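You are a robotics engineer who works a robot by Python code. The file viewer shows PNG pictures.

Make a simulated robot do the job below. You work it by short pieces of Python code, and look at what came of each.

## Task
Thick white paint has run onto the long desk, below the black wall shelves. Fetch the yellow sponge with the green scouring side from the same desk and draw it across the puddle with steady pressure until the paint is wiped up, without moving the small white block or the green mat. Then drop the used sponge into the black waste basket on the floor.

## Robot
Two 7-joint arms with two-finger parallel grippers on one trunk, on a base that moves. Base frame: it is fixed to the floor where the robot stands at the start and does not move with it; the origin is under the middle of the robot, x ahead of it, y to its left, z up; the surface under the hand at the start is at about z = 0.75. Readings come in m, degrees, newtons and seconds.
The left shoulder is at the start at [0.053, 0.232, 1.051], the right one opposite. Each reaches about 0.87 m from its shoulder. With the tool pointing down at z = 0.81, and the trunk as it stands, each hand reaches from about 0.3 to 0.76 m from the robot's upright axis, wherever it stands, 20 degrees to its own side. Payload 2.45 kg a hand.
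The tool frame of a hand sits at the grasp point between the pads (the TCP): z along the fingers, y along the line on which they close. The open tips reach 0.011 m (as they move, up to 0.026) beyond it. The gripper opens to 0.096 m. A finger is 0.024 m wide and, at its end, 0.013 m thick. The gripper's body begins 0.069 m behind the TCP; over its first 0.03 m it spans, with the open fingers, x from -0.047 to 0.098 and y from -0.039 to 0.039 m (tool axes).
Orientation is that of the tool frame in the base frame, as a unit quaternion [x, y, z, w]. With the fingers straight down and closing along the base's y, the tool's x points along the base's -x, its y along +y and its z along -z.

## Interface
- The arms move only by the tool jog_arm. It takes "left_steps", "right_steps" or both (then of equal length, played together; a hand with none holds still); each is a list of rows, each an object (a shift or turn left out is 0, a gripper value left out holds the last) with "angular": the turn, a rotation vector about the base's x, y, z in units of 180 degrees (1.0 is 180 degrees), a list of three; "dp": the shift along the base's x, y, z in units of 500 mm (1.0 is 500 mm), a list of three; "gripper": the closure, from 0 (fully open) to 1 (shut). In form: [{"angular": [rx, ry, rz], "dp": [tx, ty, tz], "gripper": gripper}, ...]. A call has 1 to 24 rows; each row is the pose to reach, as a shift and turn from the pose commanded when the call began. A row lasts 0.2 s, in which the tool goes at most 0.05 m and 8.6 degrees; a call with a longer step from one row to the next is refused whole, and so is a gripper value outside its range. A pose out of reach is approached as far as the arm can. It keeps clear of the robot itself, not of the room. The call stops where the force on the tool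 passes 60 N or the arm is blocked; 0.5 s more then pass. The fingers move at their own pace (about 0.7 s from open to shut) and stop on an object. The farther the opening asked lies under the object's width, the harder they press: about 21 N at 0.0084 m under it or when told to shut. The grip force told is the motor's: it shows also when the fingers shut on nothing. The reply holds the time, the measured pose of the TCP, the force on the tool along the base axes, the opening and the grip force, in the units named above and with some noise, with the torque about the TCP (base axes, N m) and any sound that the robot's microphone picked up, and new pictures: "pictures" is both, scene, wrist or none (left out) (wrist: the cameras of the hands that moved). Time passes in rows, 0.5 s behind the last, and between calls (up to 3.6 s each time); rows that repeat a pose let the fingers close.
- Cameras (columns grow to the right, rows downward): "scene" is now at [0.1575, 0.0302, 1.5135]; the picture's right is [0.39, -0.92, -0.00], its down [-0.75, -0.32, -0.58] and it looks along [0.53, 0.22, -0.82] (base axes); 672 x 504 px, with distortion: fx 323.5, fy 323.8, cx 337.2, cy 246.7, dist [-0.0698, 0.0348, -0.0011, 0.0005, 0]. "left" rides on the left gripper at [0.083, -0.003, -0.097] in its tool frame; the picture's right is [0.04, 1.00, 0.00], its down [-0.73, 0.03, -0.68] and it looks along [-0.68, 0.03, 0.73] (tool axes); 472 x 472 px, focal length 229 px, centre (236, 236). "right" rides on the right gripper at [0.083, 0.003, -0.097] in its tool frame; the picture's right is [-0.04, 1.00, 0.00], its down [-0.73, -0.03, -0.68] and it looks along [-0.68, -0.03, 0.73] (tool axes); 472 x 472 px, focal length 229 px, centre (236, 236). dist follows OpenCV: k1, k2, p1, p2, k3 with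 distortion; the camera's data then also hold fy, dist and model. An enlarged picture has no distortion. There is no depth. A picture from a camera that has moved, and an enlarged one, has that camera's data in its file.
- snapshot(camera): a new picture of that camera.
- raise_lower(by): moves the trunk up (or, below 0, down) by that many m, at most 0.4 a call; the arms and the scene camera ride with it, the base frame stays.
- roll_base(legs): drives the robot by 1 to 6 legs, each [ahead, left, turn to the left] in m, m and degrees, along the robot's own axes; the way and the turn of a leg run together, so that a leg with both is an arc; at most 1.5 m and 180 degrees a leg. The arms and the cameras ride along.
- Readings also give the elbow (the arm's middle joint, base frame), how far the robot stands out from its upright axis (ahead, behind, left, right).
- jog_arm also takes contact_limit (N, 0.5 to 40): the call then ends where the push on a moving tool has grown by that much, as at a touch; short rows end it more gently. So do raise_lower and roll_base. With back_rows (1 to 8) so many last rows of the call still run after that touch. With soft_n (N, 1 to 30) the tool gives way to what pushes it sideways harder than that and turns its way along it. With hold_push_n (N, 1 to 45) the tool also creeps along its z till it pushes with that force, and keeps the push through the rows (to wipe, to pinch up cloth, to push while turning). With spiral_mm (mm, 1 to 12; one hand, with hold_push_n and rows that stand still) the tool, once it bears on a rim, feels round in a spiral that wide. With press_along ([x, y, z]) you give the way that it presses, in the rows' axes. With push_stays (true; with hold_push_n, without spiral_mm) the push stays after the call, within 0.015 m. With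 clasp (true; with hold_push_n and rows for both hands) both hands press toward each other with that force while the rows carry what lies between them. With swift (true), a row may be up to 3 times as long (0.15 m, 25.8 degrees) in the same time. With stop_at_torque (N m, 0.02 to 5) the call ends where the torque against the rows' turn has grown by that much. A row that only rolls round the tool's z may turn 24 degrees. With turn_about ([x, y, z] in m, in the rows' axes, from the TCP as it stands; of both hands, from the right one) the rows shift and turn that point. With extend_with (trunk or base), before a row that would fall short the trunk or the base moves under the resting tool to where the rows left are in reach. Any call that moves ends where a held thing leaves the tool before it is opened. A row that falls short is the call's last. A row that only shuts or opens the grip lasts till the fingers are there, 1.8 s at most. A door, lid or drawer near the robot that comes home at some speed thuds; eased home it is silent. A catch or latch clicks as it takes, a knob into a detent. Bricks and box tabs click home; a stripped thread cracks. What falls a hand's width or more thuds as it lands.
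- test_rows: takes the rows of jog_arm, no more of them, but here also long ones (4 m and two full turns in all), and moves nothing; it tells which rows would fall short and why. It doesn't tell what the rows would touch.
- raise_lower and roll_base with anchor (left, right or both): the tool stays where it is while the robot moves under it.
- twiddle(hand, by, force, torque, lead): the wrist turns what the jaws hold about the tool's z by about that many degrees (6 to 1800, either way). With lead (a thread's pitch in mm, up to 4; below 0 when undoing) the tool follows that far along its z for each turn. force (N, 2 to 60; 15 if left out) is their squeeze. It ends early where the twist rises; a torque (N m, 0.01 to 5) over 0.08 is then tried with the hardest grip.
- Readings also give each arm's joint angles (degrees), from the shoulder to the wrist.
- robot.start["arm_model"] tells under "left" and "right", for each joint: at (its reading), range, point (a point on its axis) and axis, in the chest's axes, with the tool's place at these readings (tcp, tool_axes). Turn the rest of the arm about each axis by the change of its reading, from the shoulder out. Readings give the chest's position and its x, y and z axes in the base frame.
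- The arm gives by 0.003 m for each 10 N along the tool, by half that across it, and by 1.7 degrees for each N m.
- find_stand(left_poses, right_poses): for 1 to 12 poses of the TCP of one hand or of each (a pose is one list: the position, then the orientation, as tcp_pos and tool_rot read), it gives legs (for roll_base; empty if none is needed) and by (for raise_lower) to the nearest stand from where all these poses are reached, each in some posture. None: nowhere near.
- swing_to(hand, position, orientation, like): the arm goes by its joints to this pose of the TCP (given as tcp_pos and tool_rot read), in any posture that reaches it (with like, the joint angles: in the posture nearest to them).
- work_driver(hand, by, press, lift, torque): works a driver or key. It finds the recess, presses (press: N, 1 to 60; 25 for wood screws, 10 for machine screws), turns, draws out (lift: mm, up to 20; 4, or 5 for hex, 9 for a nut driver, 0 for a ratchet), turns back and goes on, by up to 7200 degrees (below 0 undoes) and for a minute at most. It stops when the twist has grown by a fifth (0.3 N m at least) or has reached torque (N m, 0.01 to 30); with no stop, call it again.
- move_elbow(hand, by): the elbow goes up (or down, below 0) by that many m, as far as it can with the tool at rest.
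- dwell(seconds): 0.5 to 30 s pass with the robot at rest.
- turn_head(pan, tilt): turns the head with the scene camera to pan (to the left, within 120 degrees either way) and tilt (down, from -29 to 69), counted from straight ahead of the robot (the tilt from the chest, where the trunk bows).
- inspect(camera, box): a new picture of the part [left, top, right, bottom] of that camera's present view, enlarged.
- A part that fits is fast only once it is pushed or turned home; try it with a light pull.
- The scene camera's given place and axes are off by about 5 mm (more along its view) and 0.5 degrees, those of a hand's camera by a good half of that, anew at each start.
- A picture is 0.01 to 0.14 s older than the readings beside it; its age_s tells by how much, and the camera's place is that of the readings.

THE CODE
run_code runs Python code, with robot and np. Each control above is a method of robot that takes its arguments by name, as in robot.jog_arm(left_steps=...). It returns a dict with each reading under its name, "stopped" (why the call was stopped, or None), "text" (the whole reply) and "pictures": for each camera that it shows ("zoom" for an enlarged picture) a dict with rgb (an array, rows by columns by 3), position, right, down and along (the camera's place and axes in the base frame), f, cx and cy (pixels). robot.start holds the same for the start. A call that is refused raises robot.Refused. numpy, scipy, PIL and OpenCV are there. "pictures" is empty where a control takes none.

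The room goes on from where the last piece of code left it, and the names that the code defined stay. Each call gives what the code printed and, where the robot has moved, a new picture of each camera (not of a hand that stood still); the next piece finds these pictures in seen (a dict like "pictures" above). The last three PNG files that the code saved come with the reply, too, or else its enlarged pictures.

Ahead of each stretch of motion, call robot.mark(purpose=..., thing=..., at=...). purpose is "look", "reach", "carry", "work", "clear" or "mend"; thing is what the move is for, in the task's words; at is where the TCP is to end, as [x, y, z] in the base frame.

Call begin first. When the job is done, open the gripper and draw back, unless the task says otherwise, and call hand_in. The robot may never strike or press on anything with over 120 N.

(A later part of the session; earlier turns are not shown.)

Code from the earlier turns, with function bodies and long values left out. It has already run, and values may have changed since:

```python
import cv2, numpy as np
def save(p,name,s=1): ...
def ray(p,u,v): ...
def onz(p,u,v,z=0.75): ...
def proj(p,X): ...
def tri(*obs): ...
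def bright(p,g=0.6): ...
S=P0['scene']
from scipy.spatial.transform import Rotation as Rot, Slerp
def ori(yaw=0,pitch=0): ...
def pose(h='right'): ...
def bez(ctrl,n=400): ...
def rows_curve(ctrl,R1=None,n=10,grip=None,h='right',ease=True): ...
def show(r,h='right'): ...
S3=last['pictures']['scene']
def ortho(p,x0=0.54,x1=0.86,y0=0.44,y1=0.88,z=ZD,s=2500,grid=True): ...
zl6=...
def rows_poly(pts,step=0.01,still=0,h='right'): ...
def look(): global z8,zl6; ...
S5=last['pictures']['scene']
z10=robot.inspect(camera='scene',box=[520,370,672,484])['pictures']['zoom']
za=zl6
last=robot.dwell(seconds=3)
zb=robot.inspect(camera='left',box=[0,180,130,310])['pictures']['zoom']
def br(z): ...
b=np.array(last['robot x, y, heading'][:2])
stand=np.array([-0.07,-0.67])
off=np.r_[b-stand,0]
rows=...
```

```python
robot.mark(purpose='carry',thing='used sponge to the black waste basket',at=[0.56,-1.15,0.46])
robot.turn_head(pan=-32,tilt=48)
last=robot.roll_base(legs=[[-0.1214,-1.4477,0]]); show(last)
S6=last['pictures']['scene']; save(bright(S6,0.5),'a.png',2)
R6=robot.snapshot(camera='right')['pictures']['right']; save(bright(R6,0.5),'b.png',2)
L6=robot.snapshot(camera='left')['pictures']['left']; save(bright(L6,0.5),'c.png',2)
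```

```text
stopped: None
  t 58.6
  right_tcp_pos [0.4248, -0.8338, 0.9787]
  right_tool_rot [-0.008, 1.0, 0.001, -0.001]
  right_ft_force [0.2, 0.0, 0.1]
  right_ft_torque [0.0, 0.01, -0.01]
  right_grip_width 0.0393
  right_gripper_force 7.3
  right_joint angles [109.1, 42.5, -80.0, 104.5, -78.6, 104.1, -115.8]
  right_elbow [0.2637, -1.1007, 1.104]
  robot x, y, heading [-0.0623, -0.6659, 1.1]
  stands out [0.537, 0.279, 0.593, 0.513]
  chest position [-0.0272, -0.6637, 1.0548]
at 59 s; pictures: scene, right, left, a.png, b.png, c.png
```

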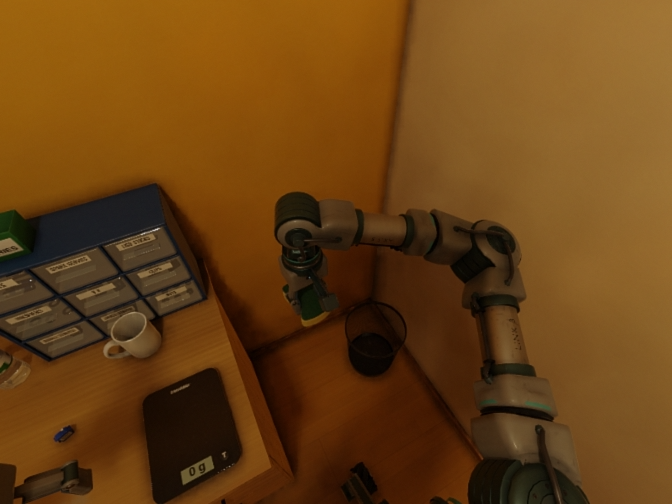

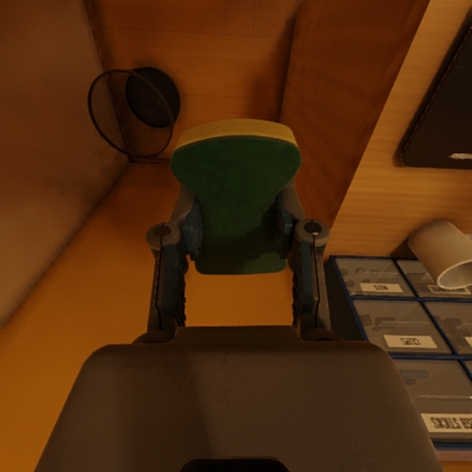

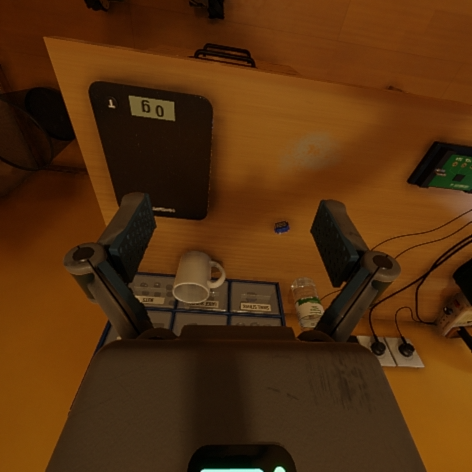

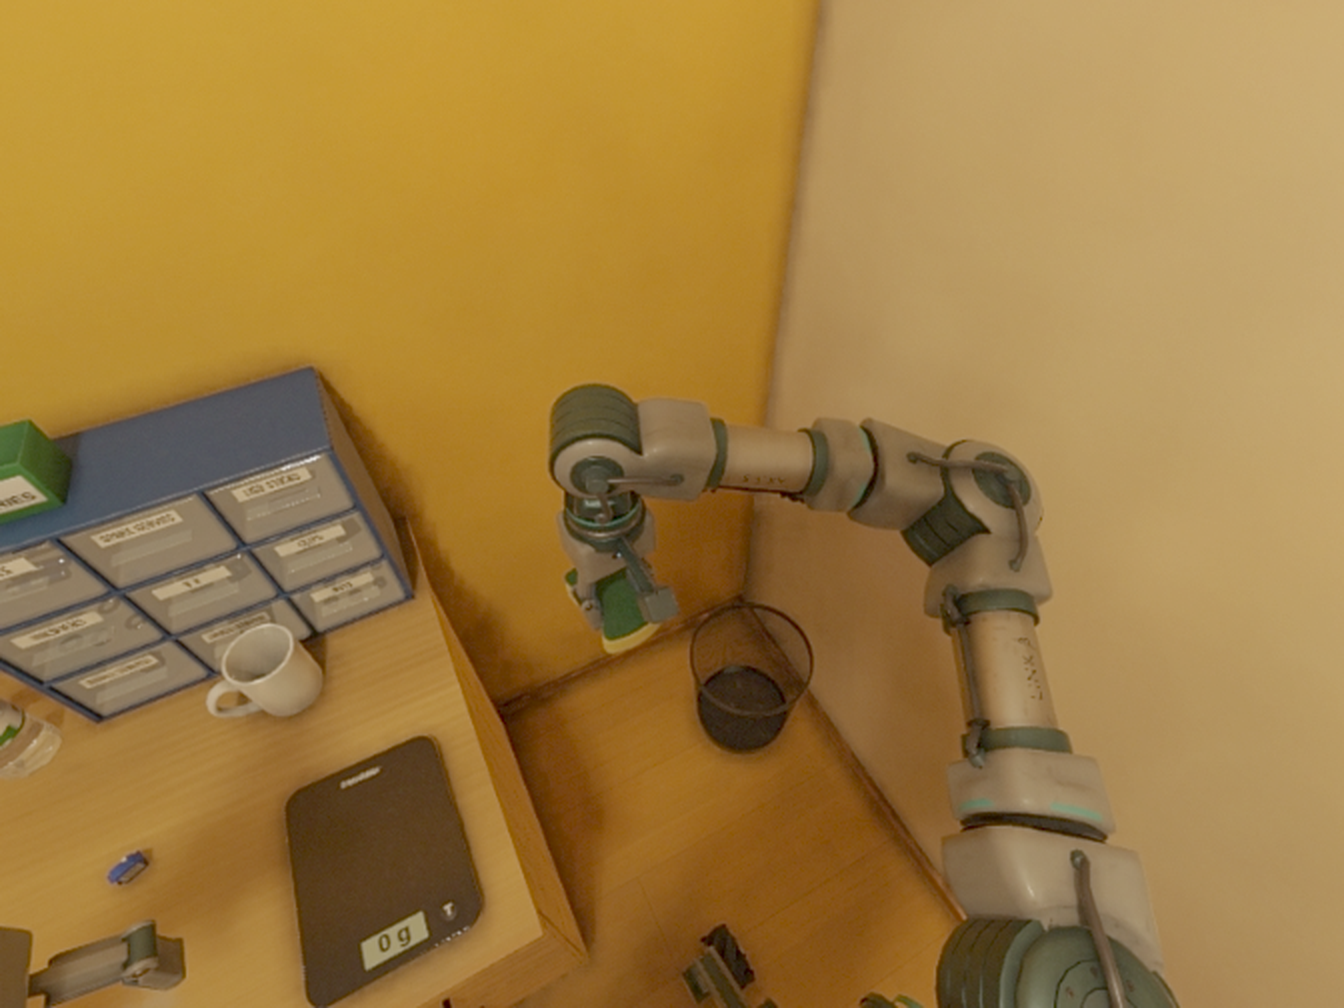

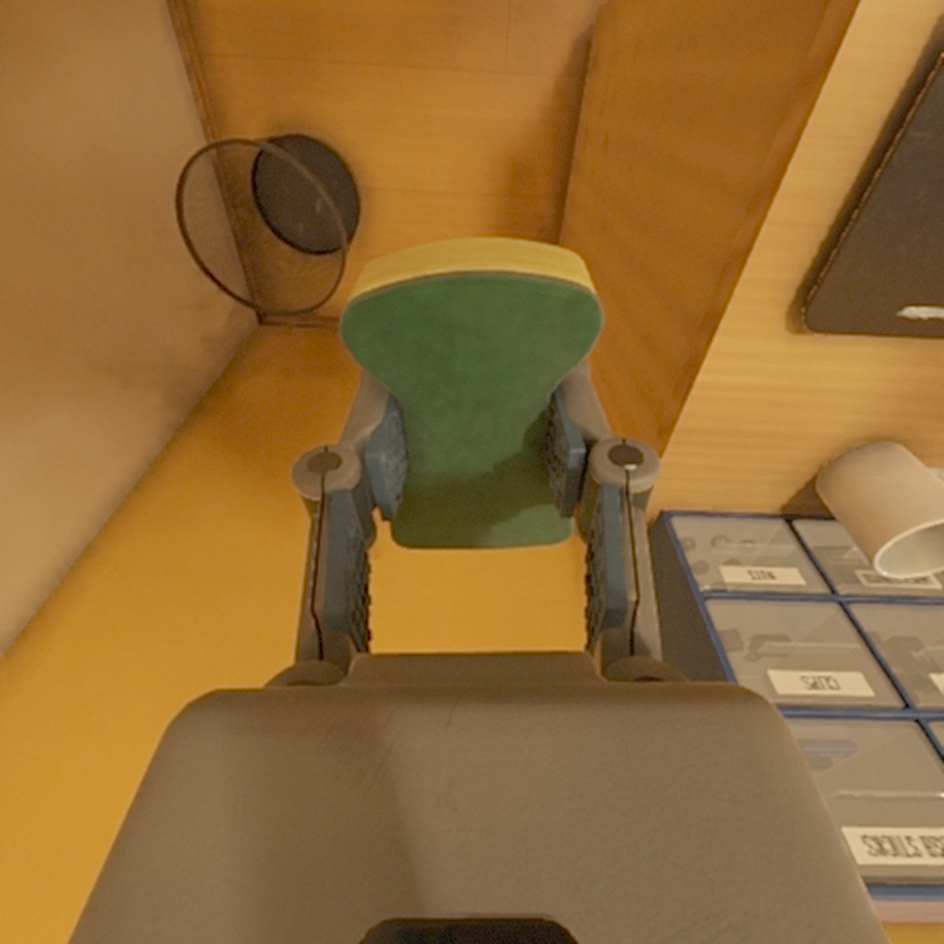

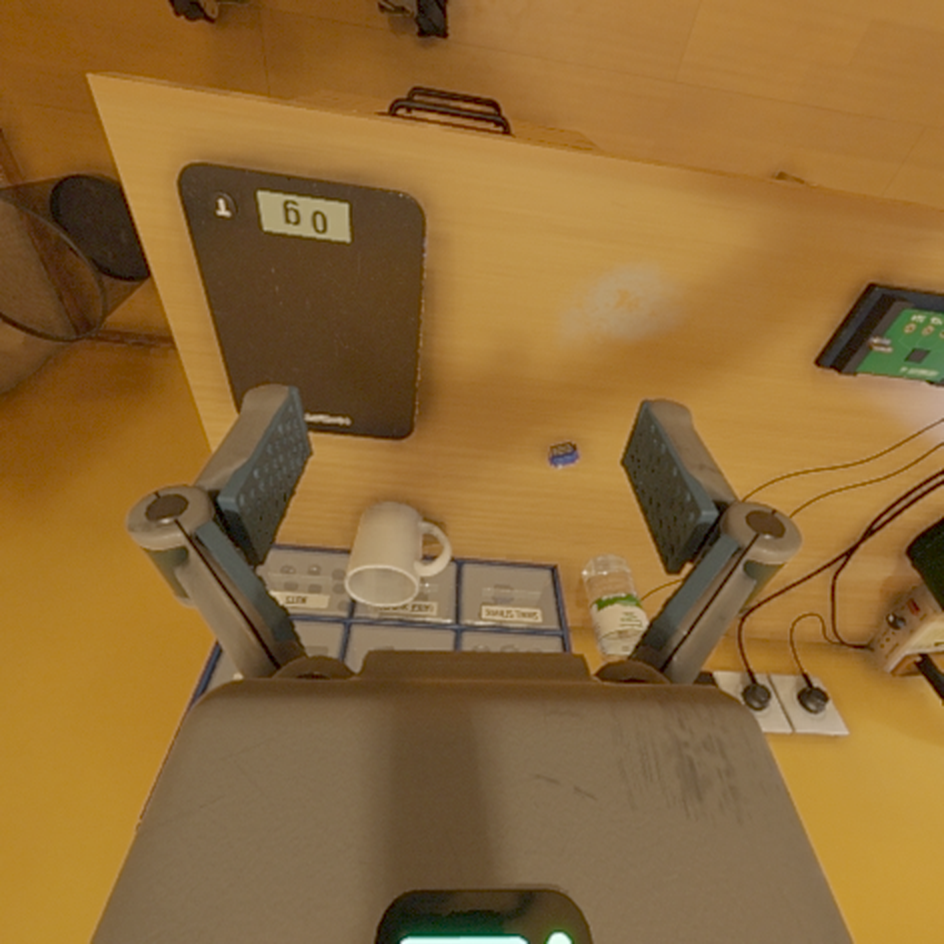

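```python
def circ(P):
    P=np.array(P)[:,:2];A=np.c_[2*P,np.ones(len(P))];s=np.linalg.lstsq(A,(P**2).sum(1),rcond=None)[0]
    return s[:2],np.sqrt(s[2]+s[0]**2+s[1]**2)
rs=[(748,604),(691,655),(812,662),(757,714),(708,694),(795,622)]
rr=[(230,142),(179,200),(285,313),(345,250),(310,175),(215,280)]
for z in (0.27,0.30,0.33):
    print(z,circ([onz(S6,a/2,b/2,z) for a,b in rs]),circ([onz(R6,a/2,b/2,z) for a,b in rr]))
print('bottom',onz(S6,742/2,708/2,0.005),onz(R6,306/2,194/2,0.005))
print('wall',[onz(S6,a/2,b/2,0) for a,b in [(950,915),(860,785)]],[onz(R6,a/2,b/2,0) for a,b in [(186,0),(215,110)]])
print('wall top of skirting',[onz(R6,a/2,b/2,0.06) for a,b in [(168,0),(200,115)]])
T=np.array([0.56,-1.15,0.46])
rows=rows_curve([[0.58,-0.90,0.93],[0.62,-1.10,0.68],T],ori(-22,-35),n=20)
print(robot.test_rows(right_steps=rows)['text'])
p0,R0=pose()
sh=np.array(last['chest position'])+np.array([0.019,-0.233,0])
for rw in rows:
    p=p0+np.array(rw['dp'])*0.5; R=Rot.from_rotvec(np.array(rw['angular'])*np.pi)*R0
    w=p-0.207*R.apply([0,0,1]); d=np.linalg.norm(w-sh); a,b_=0.345,0.318
    al=(a*a-b_*b_+d*d)/(2*d); h=np.sqrt(max(a*a-al*al,0)); e=(w-sh)/d
    print(p,round(d,3),'worst elbow y',round((sh+e*al)[1]-h*np.sqrt(1-e[1]**2),3))
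```

```text
0.27 (array([ 0.5696, -1.1842]), np.float64(0.12940697639169615)) (array([ 0.5587, -1.1763]), np.float64(0.1274116297370928))
0.3 (array([ 0.5581, -1.1727]), np.float64(0.12631062187603914)) (array([ 0.5507, -1.1636]), np.float64(0.12266749557783568))
0.33 (array([ 0.5467, -1.1612]), np.float64(0.12321426736035523)) (array([ 0.5426, -1.1508]), np.float64(0.11792336141858598))
bottom [ 0.5664 -1.1836  0.005 ] [ 0.5513 -1.1784  0.005 ]
wall [array([-0.0177, -1.2965,  0.    ]), array([ 0.276 , -1.3112,  0.    ])] [array([ 0.2722, -1.3022,  0.    ]), array([ 0.4138, -1.3118,  0.    ])]
wall top of skirting [array([ 0.2755, -1.3039,  0.06  ]), array([ 0.4161, -1.3143,  0.06  ])]
every row is in reach
[ 0.4372 -0.8395  0.9743] 0.464 worst elbow y -1.1
[ 0.4532 -0.8481  0.9669] 0.473 worst elbow y -1.1
[ 0.4717 -0.86    0.9557] 0.483 worst elbow y -1.102
[ 0.4914 -0.8754  0.94  ] 0.493 worst elbow y -1.105
[ 0.5108 -0.8941  0.9196] 0.502 worst elbow y -1.109
[ 0.529  -0.9154  0.8946] 0.51 worst elbow y -1.115
[ 0.5451 -0.9388  0.8655] 0.518 worst elbow y -1.121
[ 0.5588 -0.9634  0.8328] 0.526 worst elbow y -1.127
[ 0.5697 -0.9886  0.7974] 0.535 worst elbow y -1.132
[ 0.5779 -1.0135  0.76  ] 0.544 worst elbow y -1.135
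[ 0.5832 -1.0374  0.7215] 0.555 worst elbow y -1.137
[ 0.586  -1.0597  0.6828] 0.567 worst elbow y -1.136
[ 0.5865 -1.08    0.6447] 0.58 worst elbow y -1.133
[ 0.585  -1.0978  0.6081] 0.594 worst elbow y -1.127
[ 0.5819 -1.1128  0.5738] 0.608 worst elbow y -1.118
[ 0.5777 -1.1251  0.5426] 0.621 worst elbow y -1.107
[ 0.5728 -1.1346  0.5152] 0.633 worst elbow y -1.093
[ 0.568  -1.1418  0.492 ] 0.644 worst elbow y -1.078
[ 0.5636 -1.1467  0.4735] 0.653 worst elbow y -1.06
[ 0.56 -1.15  0.46] 0.659 worst elbow y -1.04
at 59 s; pictures: scene
```

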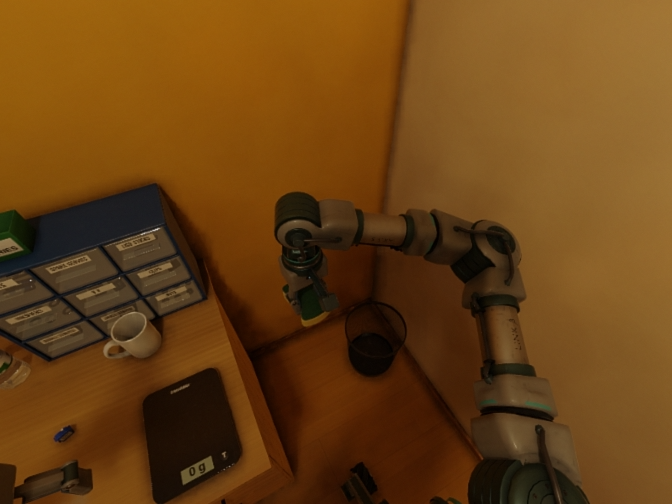

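```python
T=np.array([0.547,-1.168,0.46])
rows=rows_curve([[0.56,-0.90,0.93],[0.60,-1.11,0.68],T],ori(-24,-35),n=20)
t=robot.test_rows(right_steps=rows)['text'];print(t)
if 'every row is in reach' in t:
    robot.mark(purpose='carry',thing='used sponge to the black waste basket',at=T.tolist())
    last=robot.jog_arm(right_steps=rows,pictures='both'); show(last)
    S7=last['pictures']['scene'];R7=last['pictures']['right']
    p,R=pose(); c=p+R.apply([0,0,0.018]); print('sponge',c)
    im=bright(R7,0.5).copy()
    for a in np.linspace(0,2*np.pi,40):
        q=proj(R7,[c[0]+0.125*np.cos(a),c[1]+0.125*np.sin(a),0.28]); cv2.circle(im,(int(np.clip(q[0],-999,999)),int(np.clip(q[1],-999,999))),2,(255,0,0),-1)
    save(im,'a.png',2)
    z11=robot.inspect(camera='scene',box=[310,260,470,380])['pictures']['zoom']; save(bright(z11,0.5),'b.png',1.5)
```

```text
every row is in reach
stopped: None
  t 63.8
  right_tcp_pos [0.5485, -1.1683, 0.4602]
  right_tool_rot [0.197, 0.933, -0.063, 0.295]
  right_ft_force [0.8, -0.7, 0.4]
  right_ft_torque [0.03, -0.01, 0.02]
  right_grip_width 0.0393
  right_gripper_force 7.9
  right_joint angles [56.7, 36.3, -94.4, 32.1, -126.1, 16.0, -121.6]
  right_elbow [0.2139, -1.0706, 0.8539]
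  robot x, y, heading [-0.0623, -0.666, 1.1]
  stands out [0.639, 0.279, 0.592, 0.556]
  chest position [-0.0266, -0.6645, 1.0545]
sponge [ 0.558  -1.1725  0.4455]
at 64 s; pictures: scene, right, a.png, b.png
```

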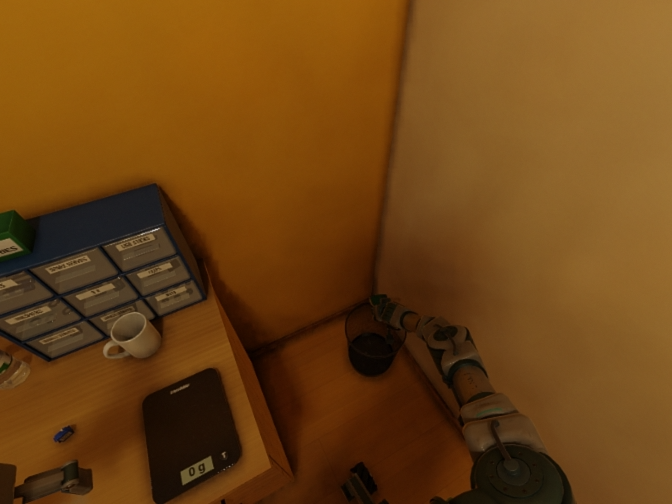

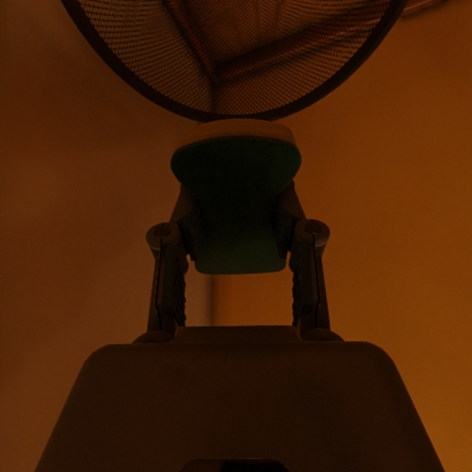

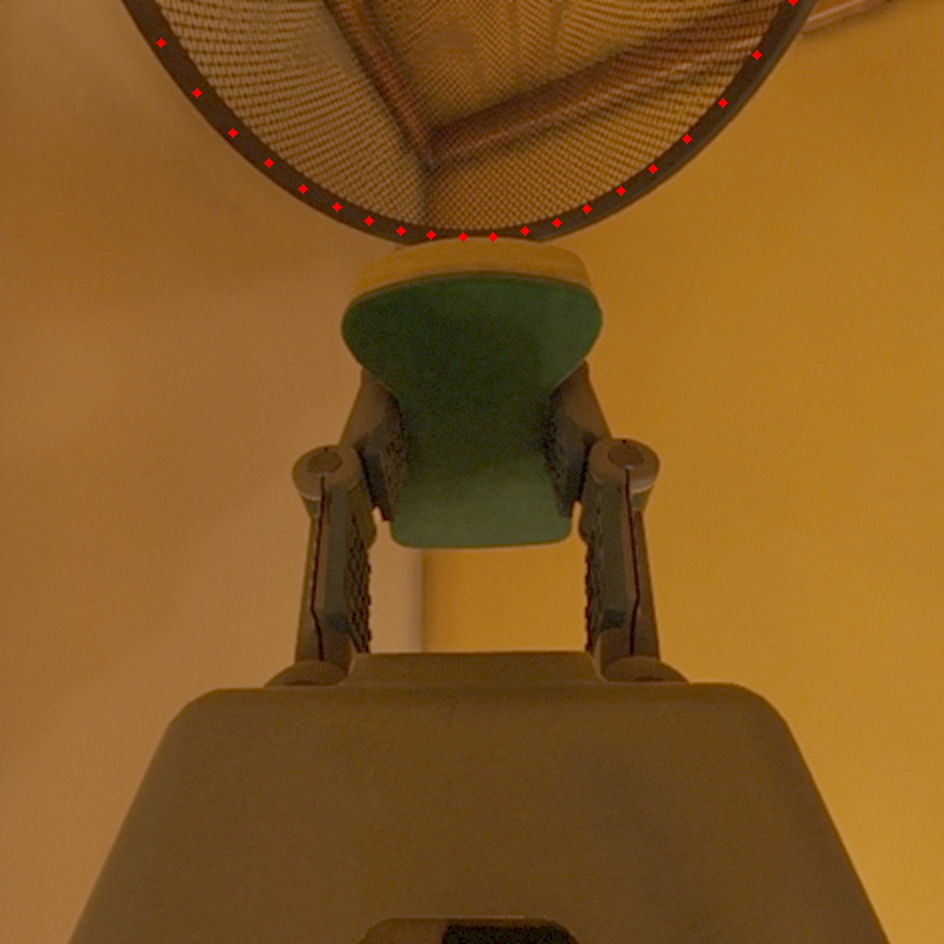

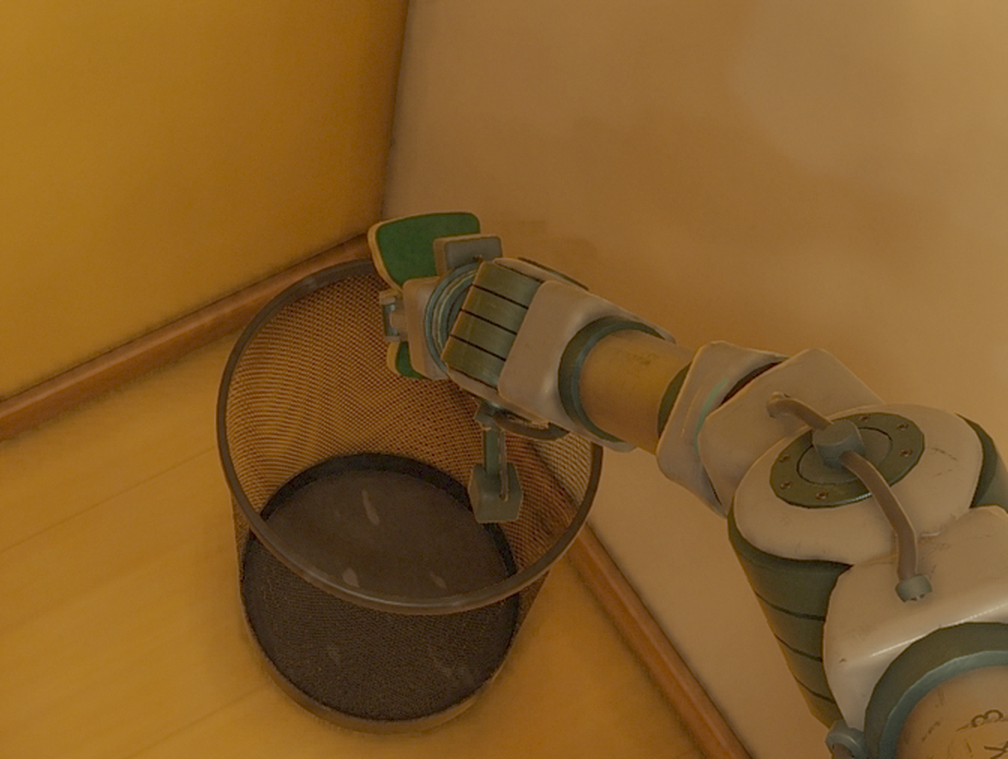

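```python
robot.mark(purpose='clear',thing='used sponge',at=[0.5485,-1.1683,0.4602])
last=robot.jog_arm(right_steps=[{'gripper':0.0}],pictures='both'); print(last['text'])
z11=robot.inspect(camera='scene',box=[310,275,450,380])['pictures']['zoom']; save(bright(z11,0.5),'b.png',1.5)
```

```text
t: 64.5
left_tcp_pos: [0.3001, -0.3967, 1.0258]
left_tool_rot: [-0.011, 1.0, 0.001, -0.001]
left_ft_force: [-0.2, 0.4, 0.1]
left_mean force: [0.15, 0.23, -0.21]
left_ft_torque: [0.0, 0.0, 0.02]
left_grip_width: 0.0961
left_gripper_force: 0.1
left_joint angles: [106.1, 60.3, -62.2, 124.4, -66.5, 115.0, -109.7]
left_elbow: [0.1688, -0.1415, 1.0946]
right_tcp_pos: [0.5489, -1.1685, 0.46]
right_tool_rot: [0.197, 0.933, -0.063, 0.293]
right_ft_force: [-0.5, -0.2, 0.1]
right_mean force: [-0.15, -0.04, -0.05]
right_ft_torque: [0.02, 0.02, 0.03]
right_grip_width: 0.0955
right_gripper_force: 0.1
right_joint angles: [56.8, 36.0, -94.6, 31.5, -124.2, 15.8, -123.3]
right_elbow: [0.2157, -1.0697, 0.8493]
right joints allow a turn about the tool's z of: [340.0, -90.0]
trunk travel left (down, up): [-0.222, 0.344]
robot x, y, heading: [-0.0623, -0.666, 1.1]
stands out: [0.644, 0.279, 0.592, 0.578]
chest position: [-0.0266, -0.6644, 1.0545]
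chest axes: [[0.9864, 0.0196, -0.163], [-0.0198, 0.9998, 0.0004], [0.163, 0.0028, 0.9866]]
head pan, tilt: [-31.9, 48.0]
heard: thud
at 65 s; pictures: scene, right, b.png
```

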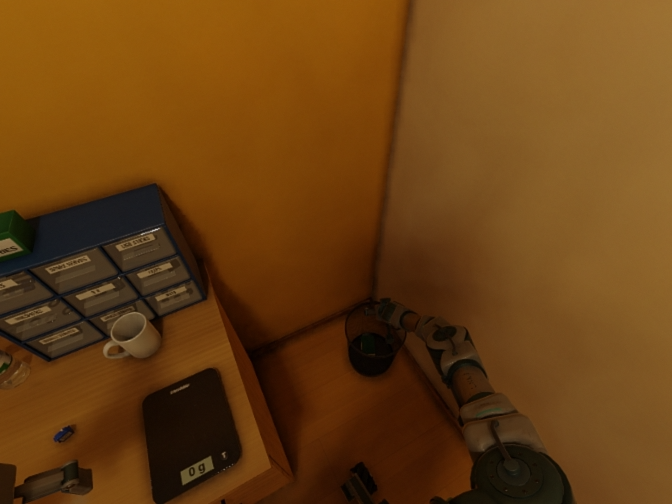

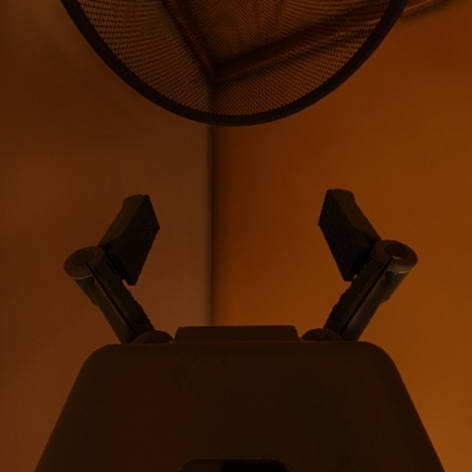

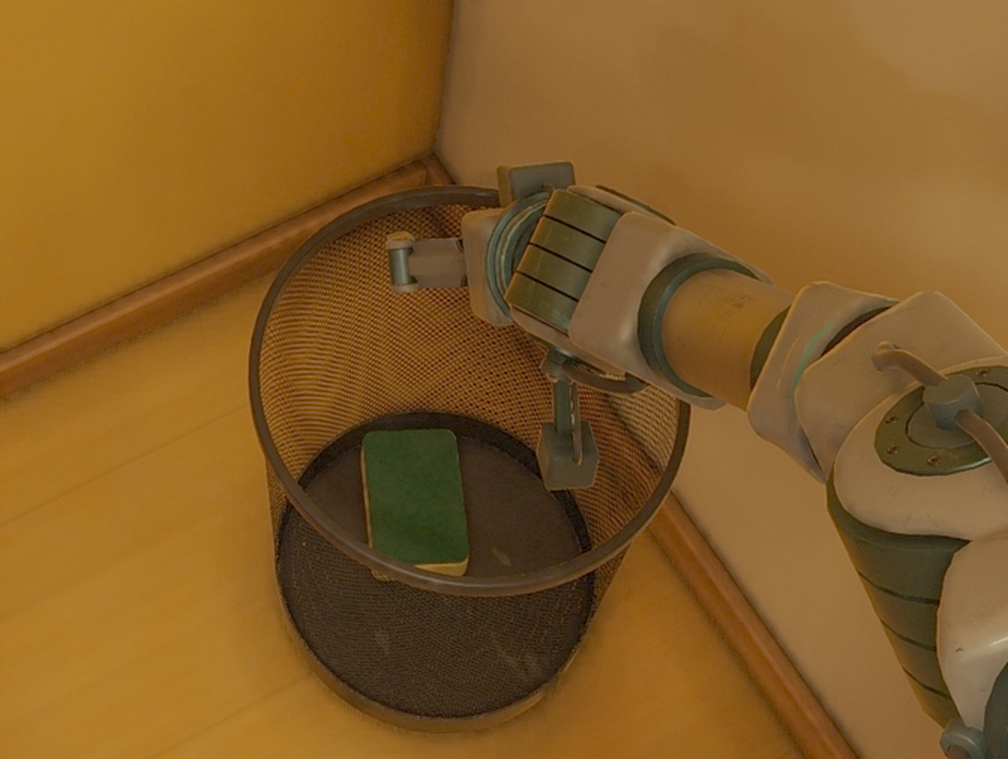

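```python
T=[0.54,-1.00,0.76]
rows=rows_curve([[0.56,-1.11,0.60],T],ori(-12,-18),n=11)
t=robot.test_rows(right_steps=rows)['text'];print(t)
robot.mark(purpose='clear',thing='black waste basket',at=T)
last=robot.jog_arm(right_steps=rows,pictures='both'); show(last)
z11=robot.inspect(camera='scene',box=[310,275,450,380])['pictures']['zoom']; save(bright(z11,0.5),'b.png',1.5)
```

```text
every row is in reach
stopped: None
  t 67.9
  right_tcp_pos [0.5386, -1.0001, 0.761]
  right_tool_rot [0.105, 0.982, -0.018, 0.159]
  right_ft_force [0.8, 1.1, 0.2]
  right_ft_torque [-0.02, 0.01, 0.0]
  right_grip_width 0.0955
  right_gripper_force 0.0
  right_joint angles [88.9, 56.4, -90.9, 94.1, -112.0, 69.9, -124.4]
  right_elbow [0.2086, -1.1579, 1.0144]
  robot x, y, heading [-0.0623, -0.666, 1.1]
  stands out [0.625, 0.279, 0.592, 0.57]
  chest position [-0.0264, -0.6643, 1.054]
at 68 s; pictures: scene, right, b.png
```

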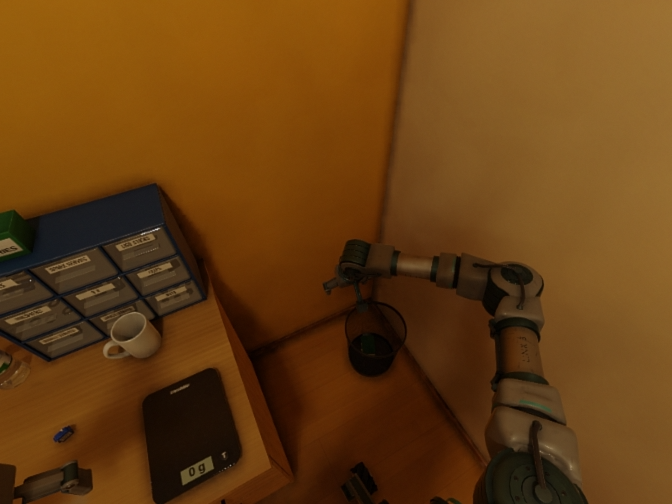

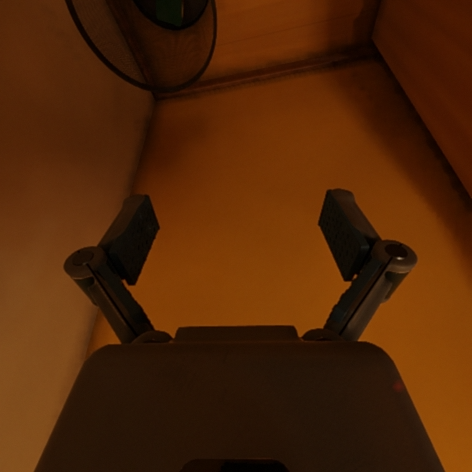

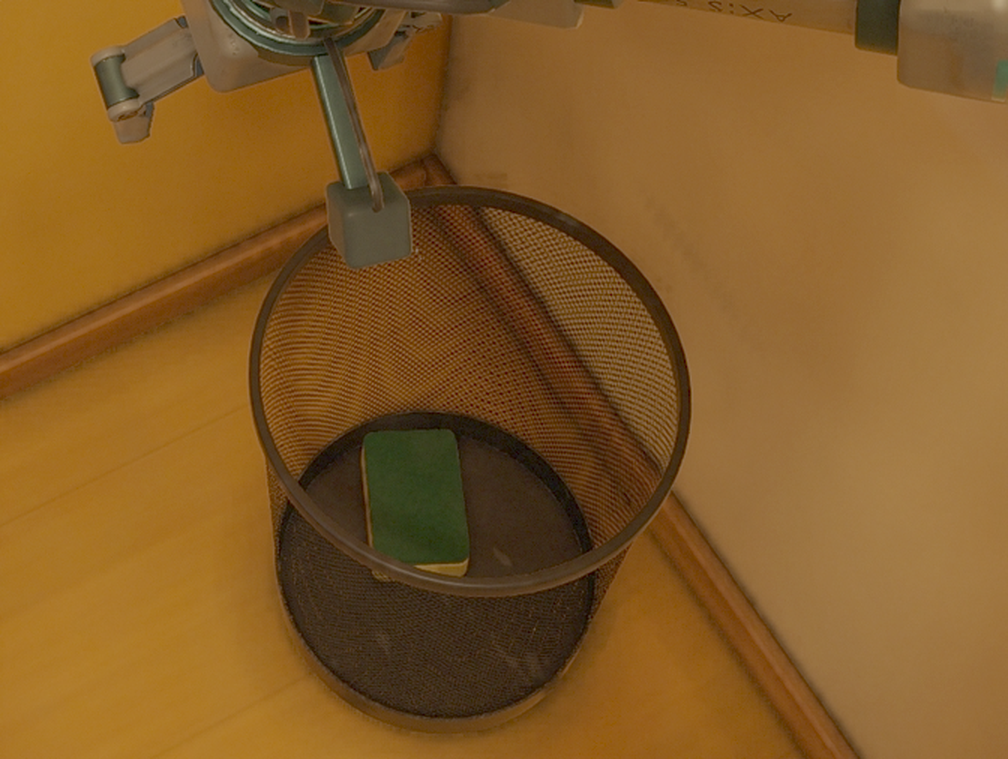

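Request:
hand_in()

```text
Handed in.
```

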